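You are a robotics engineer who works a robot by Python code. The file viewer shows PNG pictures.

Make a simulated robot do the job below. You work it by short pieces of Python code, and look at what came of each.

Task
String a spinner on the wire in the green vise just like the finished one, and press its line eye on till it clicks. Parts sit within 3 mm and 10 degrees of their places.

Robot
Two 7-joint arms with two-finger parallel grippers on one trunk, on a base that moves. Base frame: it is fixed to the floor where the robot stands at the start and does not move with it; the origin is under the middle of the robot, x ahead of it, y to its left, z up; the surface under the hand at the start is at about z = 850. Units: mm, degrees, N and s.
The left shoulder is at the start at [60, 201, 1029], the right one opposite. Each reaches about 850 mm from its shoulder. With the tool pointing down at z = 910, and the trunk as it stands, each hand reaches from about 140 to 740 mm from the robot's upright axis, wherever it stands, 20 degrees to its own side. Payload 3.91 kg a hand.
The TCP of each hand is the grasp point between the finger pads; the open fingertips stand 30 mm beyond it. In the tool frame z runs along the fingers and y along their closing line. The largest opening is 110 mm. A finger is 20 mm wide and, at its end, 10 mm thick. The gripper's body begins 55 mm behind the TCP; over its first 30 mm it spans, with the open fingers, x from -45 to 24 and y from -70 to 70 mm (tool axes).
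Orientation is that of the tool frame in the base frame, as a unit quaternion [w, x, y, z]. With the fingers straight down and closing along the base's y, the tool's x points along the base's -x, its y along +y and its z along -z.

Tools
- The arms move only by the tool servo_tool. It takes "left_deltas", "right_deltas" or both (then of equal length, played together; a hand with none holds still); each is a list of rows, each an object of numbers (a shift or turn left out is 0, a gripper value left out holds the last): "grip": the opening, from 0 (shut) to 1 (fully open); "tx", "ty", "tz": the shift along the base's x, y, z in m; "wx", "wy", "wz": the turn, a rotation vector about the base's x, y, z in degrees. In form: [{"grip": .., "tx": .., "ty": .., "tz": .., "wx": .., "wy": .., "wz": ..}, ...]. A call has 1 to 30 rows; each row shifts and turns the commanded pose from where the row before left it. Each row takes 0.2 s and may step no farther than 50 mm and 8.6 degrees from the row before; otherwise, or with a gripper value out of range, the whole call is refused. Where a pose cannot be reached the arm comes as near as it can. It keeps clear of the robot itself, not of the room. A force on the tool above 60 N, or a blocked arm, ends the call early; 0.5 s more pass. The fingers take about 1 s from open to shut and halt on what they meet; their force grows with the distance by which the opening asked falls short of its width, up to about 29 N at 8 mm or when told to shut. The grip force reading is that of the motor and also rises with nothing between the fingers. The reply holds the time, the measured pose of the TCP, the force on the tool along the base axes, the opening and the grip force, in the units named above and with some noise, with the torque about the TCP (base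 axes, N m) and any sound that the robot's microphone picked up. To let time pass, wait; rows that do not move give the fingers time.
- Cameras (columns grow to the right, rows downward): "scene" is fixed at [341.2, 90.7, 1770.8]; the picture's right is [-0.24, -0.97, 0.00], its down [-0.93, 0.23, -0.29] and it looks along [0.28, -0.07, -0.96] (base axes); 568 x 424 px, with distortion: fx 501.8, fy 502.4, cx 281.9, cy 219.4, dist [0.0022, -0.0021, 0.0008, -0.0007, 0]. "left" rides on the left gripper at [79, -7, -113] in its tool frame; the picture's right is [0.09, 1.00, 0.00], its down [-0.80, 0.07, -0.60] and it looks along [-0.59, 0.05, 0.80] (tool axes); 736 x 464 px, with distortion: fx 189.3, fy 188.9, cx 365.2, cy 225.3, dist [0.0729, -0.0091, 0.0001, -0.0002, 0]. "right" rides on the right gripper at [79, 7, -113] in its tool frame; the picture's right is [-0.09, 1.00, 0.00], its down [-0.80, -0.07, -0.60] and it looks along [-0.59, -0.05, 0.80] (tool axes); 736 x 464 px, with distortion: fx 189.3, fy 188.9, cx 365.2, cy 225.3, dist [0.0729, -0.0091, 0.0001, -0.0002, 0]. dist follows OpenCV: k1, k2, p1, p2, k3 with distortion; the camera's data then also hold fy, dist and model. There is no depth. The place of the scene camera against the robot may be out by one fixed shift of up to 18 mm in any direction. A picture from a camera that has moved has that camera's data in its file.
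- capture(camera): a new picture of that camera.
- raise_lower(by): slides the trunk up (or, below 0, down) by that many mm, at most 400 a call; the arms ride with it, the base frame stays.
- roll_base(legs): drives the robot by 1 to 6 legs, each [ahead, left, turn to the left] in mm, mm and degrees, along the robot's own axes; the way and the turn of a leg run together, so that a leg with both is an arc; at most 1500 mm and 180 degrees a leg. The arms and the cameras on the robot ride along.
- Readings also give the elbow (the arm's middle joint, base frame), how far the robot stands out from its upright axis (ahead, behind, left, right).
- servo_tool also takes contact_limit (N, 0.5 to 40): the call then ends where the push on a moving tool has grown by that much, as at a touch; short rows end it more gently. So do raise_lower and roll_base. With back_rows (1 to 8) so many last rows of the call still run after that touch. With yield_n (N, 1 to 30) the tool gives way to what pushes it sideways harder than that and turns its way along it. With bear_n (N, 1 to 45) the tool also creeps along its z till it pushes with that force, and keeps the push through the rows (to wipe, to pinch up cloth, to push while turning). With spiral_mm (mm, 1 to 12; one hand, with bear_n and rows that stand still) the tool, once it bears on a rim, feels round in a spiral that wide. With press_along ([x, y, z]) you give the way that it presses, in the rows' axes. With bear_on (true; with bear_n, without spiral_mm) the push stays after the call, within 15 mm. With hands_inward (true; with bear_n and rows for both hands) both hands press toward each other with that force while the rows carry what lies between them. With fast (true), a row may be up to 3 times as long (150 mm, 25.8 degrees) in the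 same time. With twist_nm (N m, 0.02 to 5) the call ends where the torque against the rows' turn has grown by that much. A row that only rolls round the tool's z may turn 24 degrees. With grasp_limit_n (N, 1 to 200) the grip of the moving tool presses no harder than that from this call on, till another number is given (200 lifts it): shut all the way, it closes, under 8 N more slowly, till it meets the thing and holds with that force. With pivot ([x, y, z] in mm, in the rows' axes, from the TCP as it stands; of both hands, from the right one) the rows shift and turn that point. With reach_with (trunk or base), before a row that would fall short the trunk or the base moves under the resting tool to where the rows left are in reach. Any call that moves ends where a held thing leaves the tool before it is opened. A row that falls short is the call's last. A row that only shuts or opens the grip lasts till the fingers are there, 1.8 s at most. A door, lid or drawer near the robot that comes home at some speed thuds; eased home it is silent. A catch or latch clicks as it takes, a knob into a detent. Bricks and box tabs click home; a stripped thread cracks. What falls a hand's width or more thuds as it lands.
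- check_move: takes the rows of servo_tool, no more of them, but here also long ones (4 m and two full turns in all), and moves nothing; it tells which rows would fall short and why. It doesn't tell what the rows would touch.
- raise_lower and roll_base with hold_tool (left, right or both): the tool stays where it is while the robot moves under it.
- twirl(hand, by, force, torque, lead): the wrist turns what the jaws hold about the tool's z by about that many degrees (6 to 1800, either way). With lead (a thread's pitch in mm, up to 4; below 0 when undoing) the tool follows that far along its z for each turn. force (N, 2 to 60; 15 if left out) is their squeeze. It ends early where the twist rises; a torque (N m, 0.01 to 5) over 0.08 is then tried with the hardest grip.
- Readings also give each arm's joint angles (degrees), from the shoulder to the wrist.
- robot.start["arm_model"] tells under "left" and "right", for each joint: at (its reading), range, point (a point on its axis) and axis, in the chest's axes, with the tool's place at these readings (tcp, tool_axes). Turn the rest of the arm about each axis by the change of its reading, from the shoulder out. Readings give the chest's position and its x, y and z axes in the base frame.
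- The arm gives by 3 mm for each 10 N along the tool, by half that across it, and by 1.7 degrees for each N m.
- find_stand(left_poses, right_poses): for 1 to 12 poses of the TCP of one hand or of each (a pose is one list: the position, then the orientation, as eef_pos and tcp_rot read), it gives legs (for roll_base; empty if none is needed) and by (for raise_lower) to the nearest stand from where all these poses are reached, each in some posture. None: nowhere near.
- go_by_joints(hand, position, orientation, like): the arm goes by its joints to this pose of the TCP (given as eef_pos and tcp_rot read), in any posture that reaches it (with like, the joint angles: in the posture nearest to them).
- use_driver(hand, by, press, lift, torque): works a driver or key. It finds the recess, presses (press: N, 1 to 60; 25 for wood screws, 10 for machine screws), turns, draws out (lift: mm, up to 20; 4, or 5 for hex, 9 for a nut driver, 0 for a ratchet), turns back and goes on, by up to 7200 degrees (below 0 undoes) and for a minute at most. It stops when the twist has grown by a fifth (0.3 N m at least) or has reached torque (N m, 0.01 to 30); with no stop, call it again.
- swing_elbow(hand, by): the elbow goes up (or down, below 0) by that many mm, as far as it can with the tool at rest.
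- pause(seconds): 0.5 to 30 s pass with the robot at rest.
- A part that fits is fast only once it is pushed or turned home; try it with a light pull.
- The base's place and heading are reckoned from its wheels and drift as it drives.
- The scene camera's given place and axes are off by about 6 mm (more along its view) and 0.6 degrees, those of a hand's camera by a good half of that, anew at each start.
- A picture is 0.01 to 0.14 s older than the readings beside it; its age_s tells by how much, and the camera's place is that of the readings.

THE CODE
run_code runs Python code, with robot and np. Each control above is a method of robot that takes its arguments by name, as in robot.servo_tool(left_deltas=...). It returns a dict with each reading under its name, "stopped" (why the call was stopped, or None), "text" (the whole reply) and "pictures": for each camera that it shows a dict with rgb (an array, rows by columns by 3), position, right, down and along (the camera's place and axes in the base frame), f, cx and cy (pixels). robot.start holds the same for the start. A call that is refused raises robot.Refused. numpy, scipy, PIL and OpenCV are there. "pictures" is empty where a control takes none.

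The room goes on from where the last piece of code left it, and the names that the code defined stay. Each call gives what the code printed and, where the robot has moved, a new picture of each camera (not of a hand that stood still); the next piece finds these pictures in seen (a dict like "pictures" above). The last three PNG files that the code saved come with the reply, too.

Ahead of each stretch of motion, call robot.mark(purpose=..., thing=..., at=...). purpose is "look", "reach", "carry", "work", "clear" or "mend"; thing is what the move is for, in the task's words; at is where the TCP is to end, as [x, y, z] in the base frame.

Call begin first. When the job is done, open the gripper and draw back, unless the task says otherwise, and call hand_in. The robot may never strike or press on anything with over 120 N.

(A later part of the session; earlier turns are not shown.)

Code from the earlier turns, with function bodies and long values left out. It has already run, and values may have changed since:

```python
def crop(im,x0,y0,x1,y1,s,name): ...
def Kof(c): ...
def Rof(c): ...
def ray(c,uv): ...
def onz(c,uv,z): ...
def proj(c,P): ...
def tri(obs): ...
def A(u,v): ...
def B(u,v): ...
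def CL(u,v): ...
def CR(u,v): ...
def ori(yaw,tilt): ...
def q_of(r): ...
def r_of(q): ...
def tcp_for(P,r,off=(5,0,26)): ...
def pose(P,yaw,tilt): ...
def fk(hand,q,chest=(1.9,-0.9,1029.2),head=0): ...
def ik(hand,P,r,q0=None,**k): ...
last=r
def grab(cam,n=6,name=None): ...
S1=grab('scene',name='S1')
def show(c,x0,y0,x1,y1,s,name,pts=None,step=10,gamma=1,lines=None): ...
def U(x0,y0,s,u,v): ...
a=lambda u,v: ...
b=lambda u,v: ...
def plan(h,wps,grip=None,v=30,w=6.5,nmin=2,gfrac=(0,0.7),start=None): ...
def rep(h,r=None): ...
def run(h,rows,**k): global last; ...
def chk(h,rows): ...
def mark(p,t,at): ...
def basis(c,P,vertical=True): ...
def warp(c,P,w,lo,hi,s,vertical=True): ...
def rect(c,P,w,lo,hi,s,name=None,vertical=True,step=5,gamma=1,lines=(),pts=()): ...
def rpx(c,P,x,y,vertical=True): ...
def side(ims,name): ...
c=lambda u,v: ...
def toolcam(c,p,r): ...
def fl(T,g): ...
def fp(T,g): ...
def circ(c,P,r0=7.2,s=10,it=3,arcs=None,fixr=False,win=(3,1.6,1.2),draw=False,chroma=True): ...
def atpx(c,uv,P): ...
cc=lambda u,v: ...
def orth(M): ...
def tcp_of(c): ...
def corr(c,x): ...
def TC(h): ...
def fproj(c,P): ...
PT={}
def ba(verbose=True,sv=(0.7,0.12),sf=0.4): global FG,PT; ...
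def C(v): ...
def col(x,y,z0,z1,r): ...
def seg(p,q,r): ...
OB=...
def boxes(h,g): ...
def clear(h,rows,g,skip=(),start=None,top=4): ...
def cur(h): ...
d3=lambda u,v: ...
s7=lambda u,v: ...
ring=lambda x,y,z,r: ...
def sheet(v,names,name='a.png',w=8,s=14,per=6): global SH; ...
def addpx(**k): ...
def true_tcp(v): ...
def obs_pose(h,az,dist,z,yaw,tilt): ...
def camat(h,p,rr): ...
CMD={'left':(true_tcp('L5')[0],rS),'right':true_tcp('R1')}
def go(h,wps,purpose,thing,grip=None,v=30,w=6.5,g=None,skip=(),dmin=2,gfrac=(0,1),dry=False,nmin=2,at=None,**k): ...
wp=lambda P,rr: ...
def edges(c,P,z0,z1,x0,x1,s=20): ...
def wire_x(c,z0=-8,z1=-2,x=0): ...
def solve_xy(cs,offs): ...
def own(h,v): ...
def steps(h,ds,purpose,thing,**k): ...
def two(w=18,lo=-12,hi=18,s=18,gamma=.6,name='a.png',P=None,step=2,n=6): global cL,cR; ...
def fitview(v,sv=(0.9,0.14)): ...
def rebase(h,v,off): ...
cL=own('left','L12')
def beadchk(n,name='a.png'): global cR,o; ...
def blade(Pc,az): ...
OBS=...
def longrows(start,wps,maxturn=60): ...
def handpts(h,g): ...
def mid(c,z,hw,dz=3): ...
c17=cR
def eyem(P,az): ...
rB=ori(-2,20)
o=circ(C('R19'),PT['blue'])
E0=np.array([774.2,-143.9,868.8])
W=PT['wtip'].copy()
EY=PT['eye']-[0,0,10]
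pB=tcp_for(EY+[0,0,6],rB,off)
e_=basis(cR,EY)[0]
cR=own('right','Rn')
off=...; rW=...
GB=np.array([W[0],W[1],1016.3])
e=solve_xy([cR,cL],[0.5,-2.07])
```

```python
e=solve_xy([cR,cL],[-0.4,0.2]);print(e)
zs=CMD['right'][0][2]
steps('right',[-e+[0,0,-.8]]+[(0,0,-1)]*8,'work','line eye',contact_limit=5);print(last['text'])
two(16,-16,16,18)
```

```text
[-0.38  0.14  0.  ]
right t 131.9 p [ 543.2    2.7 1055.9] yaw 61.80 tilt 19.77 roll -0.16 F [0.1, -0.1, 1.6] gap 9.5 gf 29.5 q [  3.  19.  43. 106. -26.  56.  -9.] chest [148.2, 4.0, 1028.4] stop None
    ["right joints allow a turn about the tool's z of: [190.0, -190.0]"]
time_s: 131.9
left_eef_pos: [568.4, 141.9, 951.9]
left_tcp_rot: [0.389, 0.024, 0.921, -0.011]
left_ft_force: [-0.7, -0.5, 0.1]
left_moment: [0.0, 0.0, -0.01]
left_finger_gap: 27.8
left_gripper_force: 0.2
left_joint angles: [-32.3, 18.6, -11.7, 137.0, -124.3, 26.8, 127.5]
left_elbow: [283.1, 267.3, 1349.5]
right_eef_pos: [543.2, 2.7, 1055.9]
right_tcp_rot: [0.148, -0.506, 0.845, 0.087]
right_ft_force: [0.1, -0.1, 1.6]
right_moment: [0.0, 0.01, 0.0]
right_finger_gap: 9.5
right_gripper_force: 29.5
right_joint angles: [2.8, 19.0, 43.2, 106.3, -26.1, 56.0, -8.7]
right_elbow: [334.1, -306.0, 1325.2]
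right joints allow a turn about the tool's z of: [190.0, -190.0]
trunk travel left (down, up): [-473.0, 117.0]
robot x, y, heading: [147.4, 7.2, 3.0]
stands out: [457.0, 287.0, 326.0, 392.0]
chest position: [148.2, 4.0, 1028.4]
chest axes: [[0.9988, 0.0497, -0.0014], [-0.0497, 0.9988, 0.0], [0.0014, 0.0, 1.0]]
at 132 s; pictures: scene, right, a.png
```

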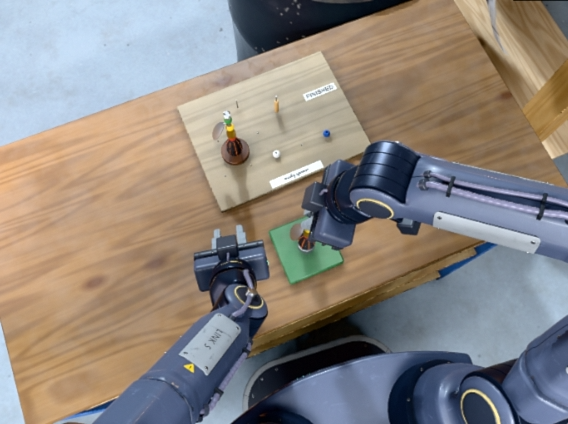

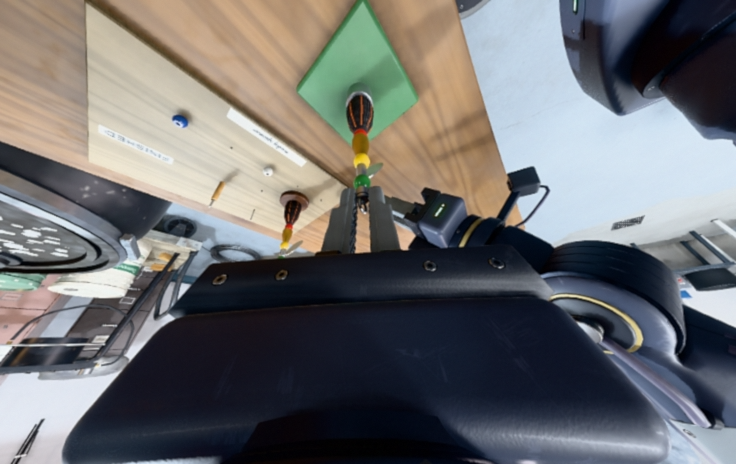

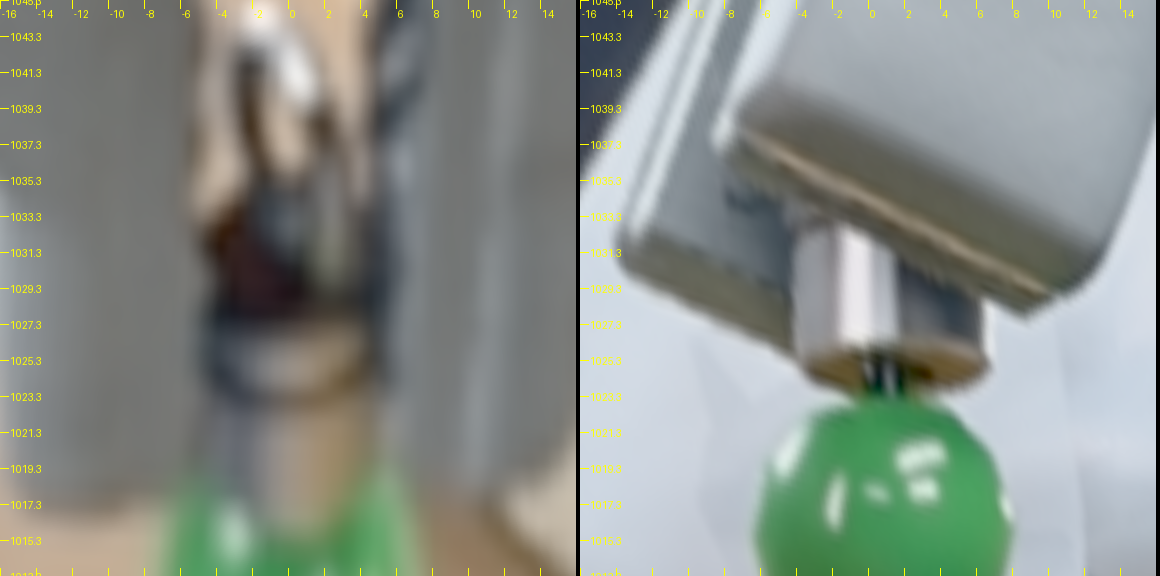

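```python
steps('right',[(0,0,-1)]*7,'work','line eye',contact_limit=22);print([l for l in last['text'].split('\n') if not l.startswith('left')])
two(16,-16,16,18)
```

```text
right t 133.4 p [ 543.     3.3 1054.6] yaw 61.95 tilt 20.28 roll -0.22 F [-0.4, -0.5, 16.5] gap 9.5 gf 29.3 q [  3.  19.  43. 107. -26.  55.  -9.] chest [147.3, 4.5, 1029.5] stop None
    ["right joints allow a turn about the tool's z of: [190.0, -190.0]", 'heard: snap']
['time_s: 133.4', 'right_eef_pos: [543.0, 3.3, 1054.6]', 'right_tcp_rot: [0.152, -0.507, 0.844, 0.089]', 'right_ft_force: [-0.4, -0.5, 16.5]', 'right_moment: [0.13, -0.02, 0.01]', 'right_finger_gap: 9.5', 'right_gripper_force: 29.3', 'right_joint angles: [3.0, 19.1, 43.1, 106.6, -26.2, 55.2, -8.8]', 'right_elbow: [334.1, -306.0, 1325.2]', "right joints allow a turn about the tool's z of: [190.0, -190.0]", 'trunk travel left (down, up): [-473.0, 117.0]', 'robot x, y, heading: [147.4, 7.1, 3.0]', 'stands out: [457.0, 287.0, 326.0, 392.0]', 'chest position: [147.3, 4.5, 1029.5]', 'chest axes: [[0.9988, 0.0495, -0.0007], [-0.0495, 0.9988, 0.0002], [0.0007, -0.0001, 1.0]]', 'heard: snap']
at 133 s; pictures: scene, a.png
```

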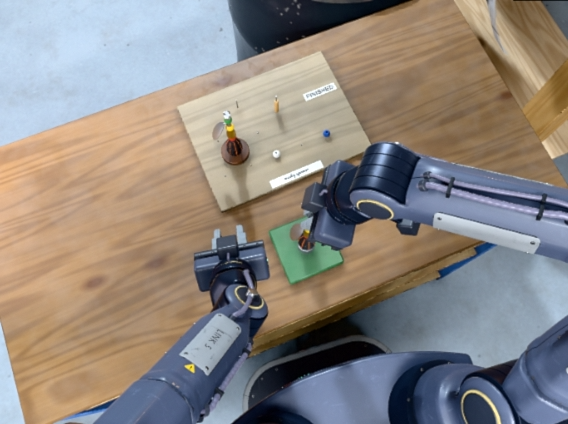

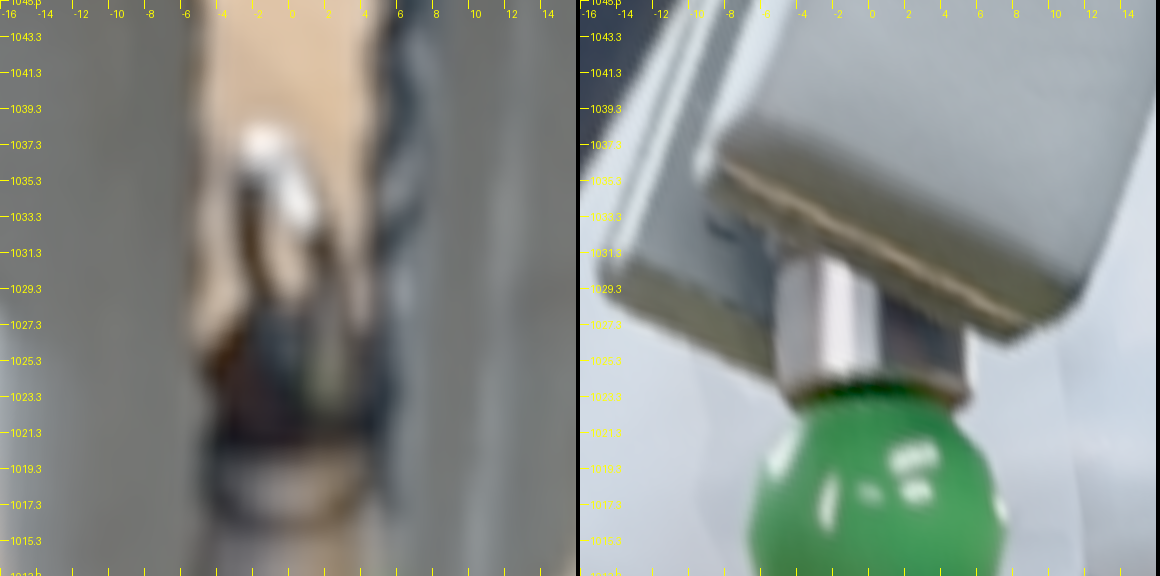

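```python
steps('right',[(0,0,2),(0,0,2),(0,0,2),(0,0,1),(0,0,0),(0,0,0)],'work','line eye')
two(16,-16,16,18)
```

```text
right t 134.7 p [ 543.1    3.5 1054.5] yaw 61.94 tilt 19.78 roll 0.08 F [0.6, 1.9, -1.6] gap 9.5 gf 29.1 q [  3.  19.  43. 106. -26.  56.  -9.] chest [147.9, 3.9, 1029.5] stop None
    ['left_mean force: [0.37, -0.28, -0.28]', 'right_mean force: [0.21, 2.33, -1.16]', "right joints allow a turn about the tool's z of: [190.0, -190.0]"]
at 135 s; pictures: scene, a.png
```

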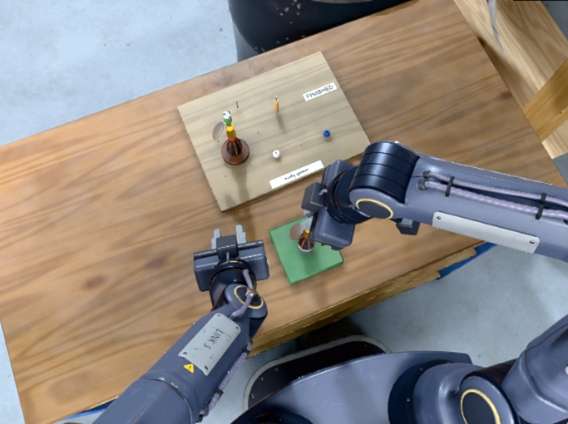

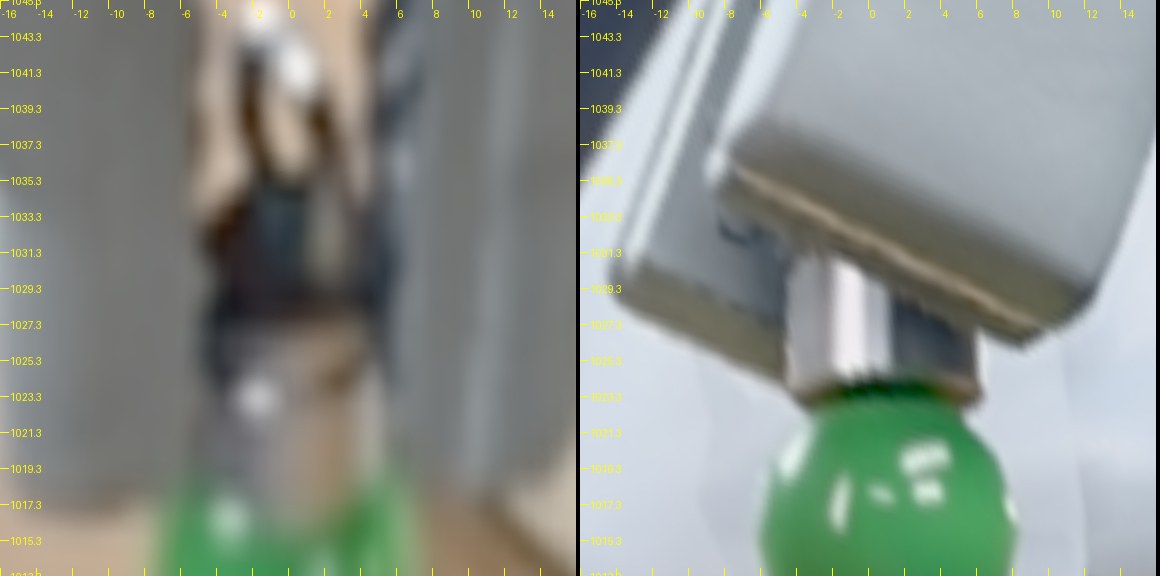

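```python
steps('right',[(0,0.25,1),(0,0,0),(0,0,0)],'work','line eye')
two(16,-16,16,18)
```

```text
right t 135.4 p [ 543.1    3.5 1054.6] yaw 61.94 tilt 19.78 roll 0.08 F [0.8, 2.9, -4.5] gap 9.5 gf 29.6 q [  3.  19.  43. 106. -26.  56.  -9.] chest [148.0, 3.8, 1029.5] stop None
    ['left_mean force: [0.33, -0.16, -0.14]', 'right_mean force: [0.47, 2.01, -4.25]', "right joints allow a turn about the tool's z of: [190.0, -190.0]"]
at 135 s; pictures: scene, a.png
```

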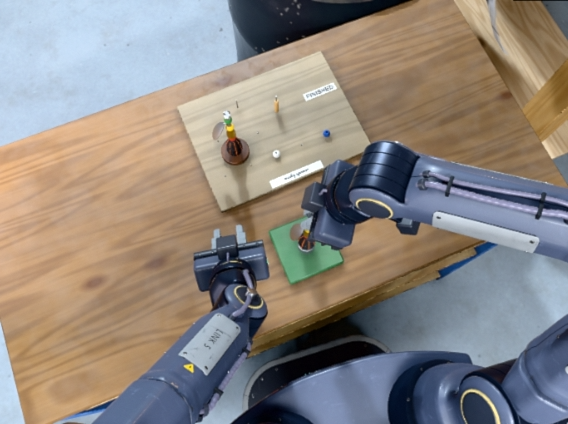

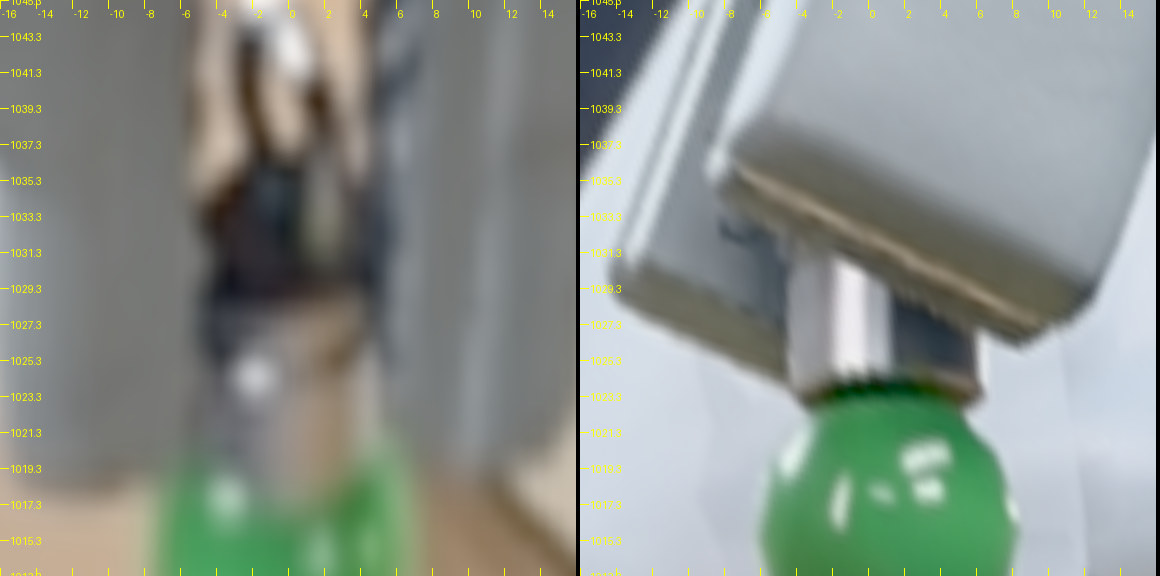

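```python
p0=CMD['right'][0]-[0,0,1.3];pe=p0+[-25,-130,70];re_=ori(55,35)
mark('clear','line eye',pe)
run('right',[dict(tz=-.0013),dict(grip=40/110)]);CMD['right']=(p0,rW)
OB['stack']+=col(W[0],W[1],1027,1041,6)
rr_=plan('right',[(p0+[-8,-16,34],rW),(pe,re_)],v=25,start=CMD['right'])
pl=CMD['left'][0]+[0,70,60];rl_=plan('left',[(pl,CMD['left'][1])],v=25,start=CMD['left'],nmin=len(rr_))
d1=clear('right',rr_,40,start=CMD['right']);d2=clear('left',rl_,28,start=CMD['left'],skip=('lefthand',))
t=robot.check_move(left_deltas=rl_,right_deltas=rr_)['text'];print(t)
if min(d1,d2)>3 and t.startswith('every'):
    last=robot.servo_tool(left_deltas=rl_,right_deltas=rr_);rep('left');rep('right');CMD['right']=(pe,re_);CMD['left']=(pl,CMD['left'][1])
    grab('left',name='Ln');grab('right',name='Rn');S9=grab('scene',name='S9')
    Pc=np.array([W[0],W[1],1002.8]);FC=PT['fgreen']-[0,0,13.5]
    side([rect(own('left','Ln'),Pc,40,-125,50,5,step=10,lines=blade(Pc,84)[:1]),rect(own('right','Rn'),Pc,40,-125,50,5,step=10,lines=blade(Pc,84)[:1]),rect(C('L2'),FC,40,-125,50,5,step=10,lines=blade(FC,84)[:1]),rect(C('R16'),FC,40,-125,50,5,step=10,lines=blade(FC,84)[:1])],'a.png')
    side([show(S1,170,40,390,295,3,None,step=50),show(S9,170,40,390,295,3,None,step=50)],'b.png')
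```

```text
right t 136.3 p [ 543.2    3.3 1054.4] yaw 61.94 tilt 19.78 roll 0.08 F [-0.1, 0.1, -1.0] gap 40.4 gf 0.0 q [  3.  19.  43. 106. -26.  56.  -9.] chest [147.8, 3.6, 1029.6] stop None
    ["right joints allow a turn about the tool's z of: [190.0, -190.0]"]
[('stack', 13.3, 'tip-', 1), ('wire', 17.8, 'tip-', 0), ('lefthand', 38.1, 'tip+', 0), ('vise', 136.0, 'tip-', 0)]
[('stack', 42.9, 'body', 0), ('wire', 62.9, 'body', 0), ('board', 66.7, 'tip-', 0), ('vise', 102.9, 'f-', 0)]
every row is in reach
left t 139.2 p [ 569.5  212.4 1011.2] yaw -2.98 tilt 45.79 roll 0.01 F [-0.5, -0.4, -0.2] gap 27.8 gf 0.0 q [-32.   1. -21. 134. -88.  17.  77.] chest [147.1, 5.0, 1029.0] stop None
    ["left joints allow a turn about the tool's z of: [250.0, -90.0]", "right joints allow a turn about the tool's z of: [280.0, -120.0]"]
right t 139.2 p [ 517.4 -126.  1125.8] yaw 55.11 tilt 34.73 roll 0.13 F [-0.4, 0.7, -0.8] gap 40.4 gf 0.1 q [ 20. -13.  27. 114.  14.  57. -54.] chest [147.1, 5.0, 1029.0] stop None
    ["left joints allow a turn about the tool's z of: [250.0, -90.0]", "right joints allow a turn about the tool's z of: [280.0, -120.0]"]
at 139 s; pictures: scene, right, left, a.png, b.png
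```

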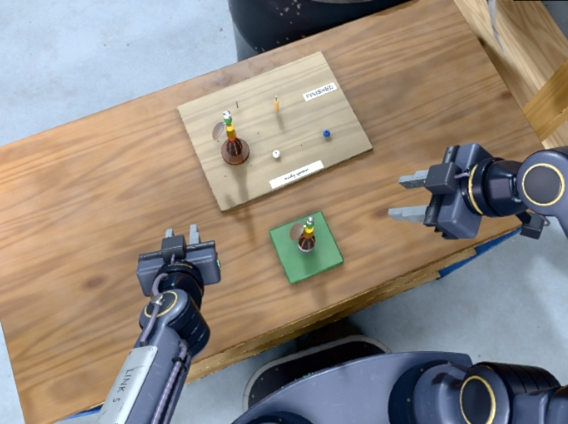

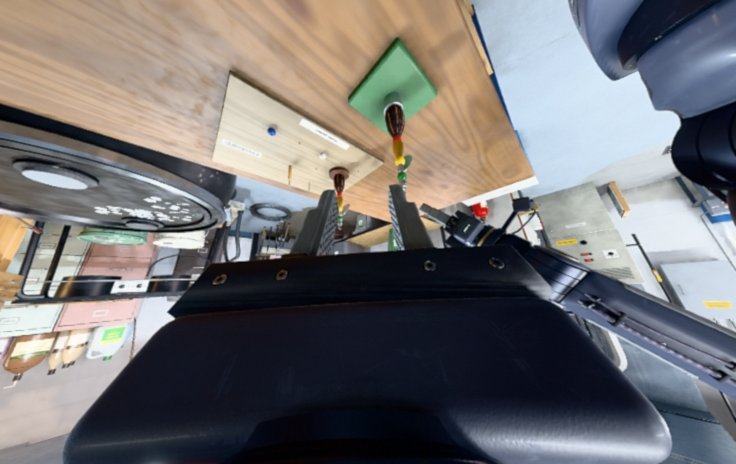

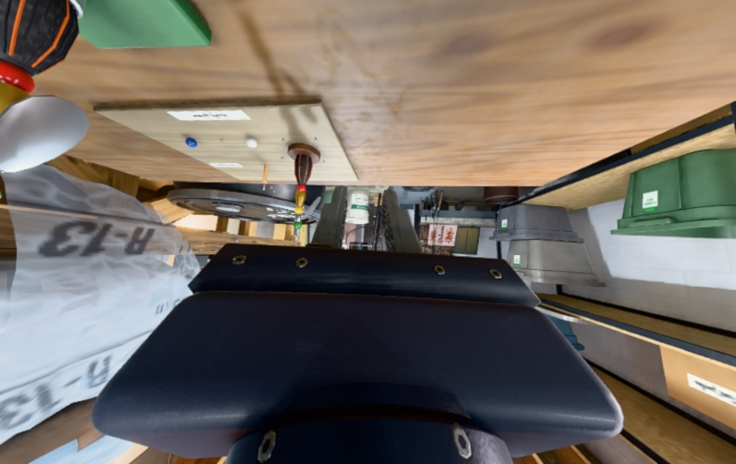

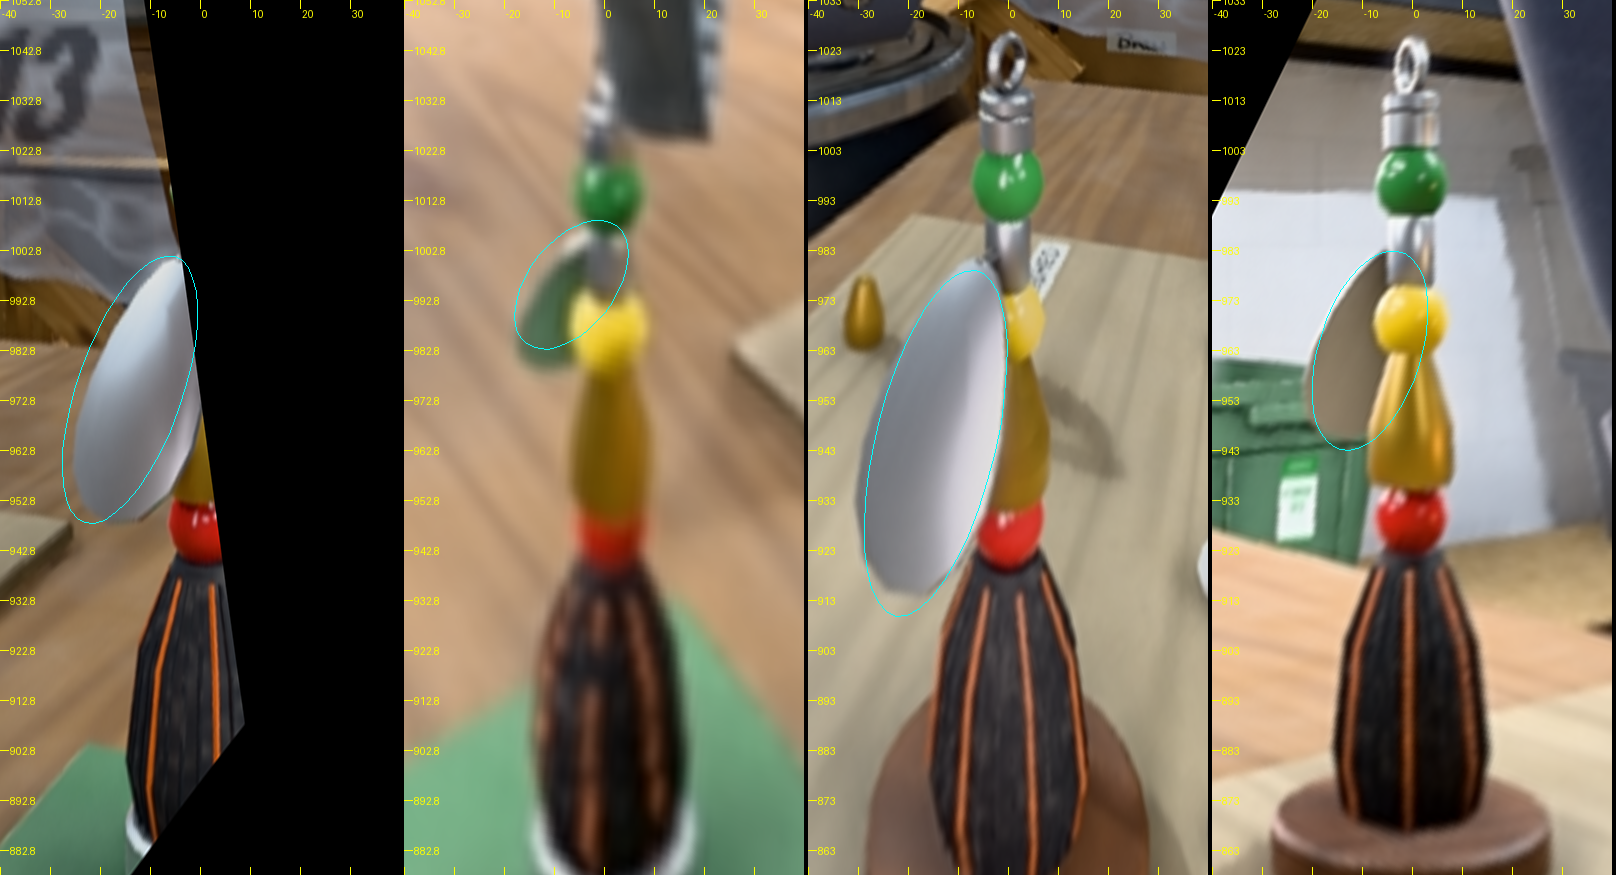

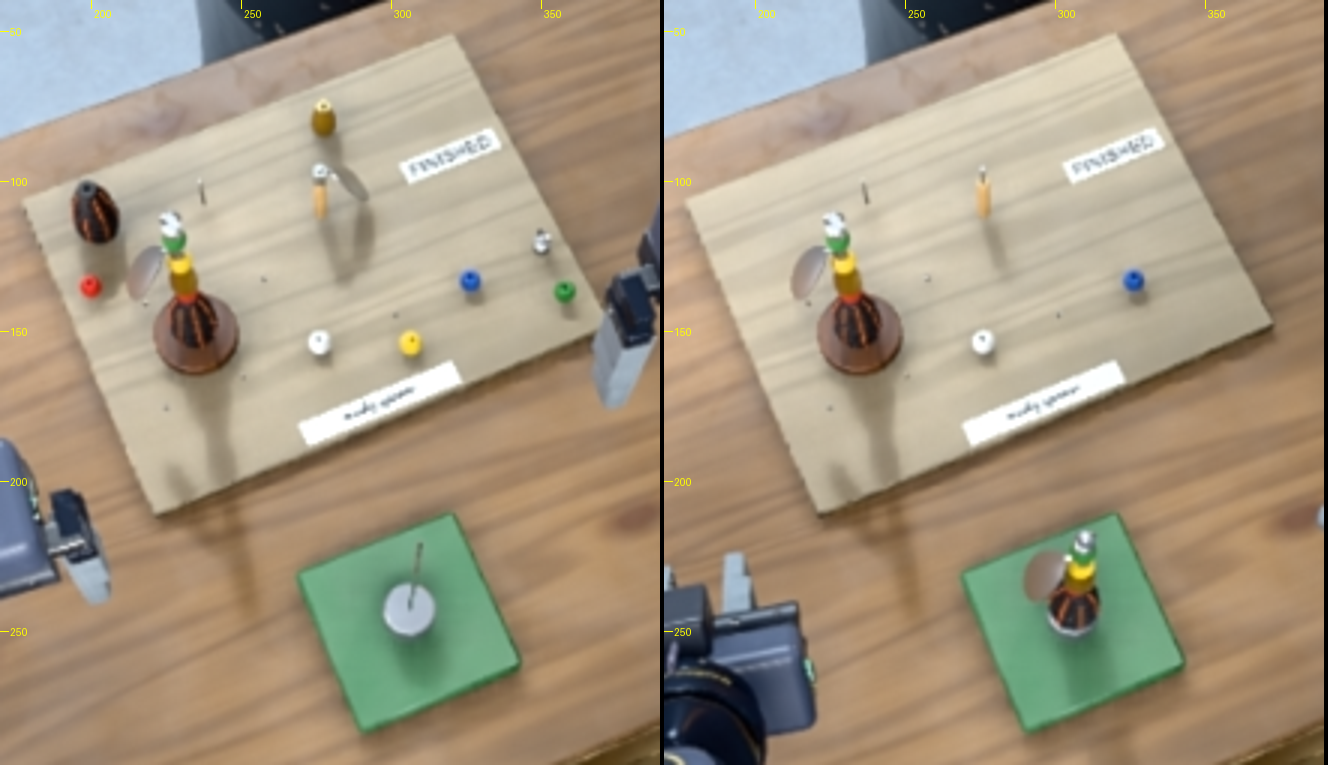

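Request:
hand_in()

```text
Handed in.
```

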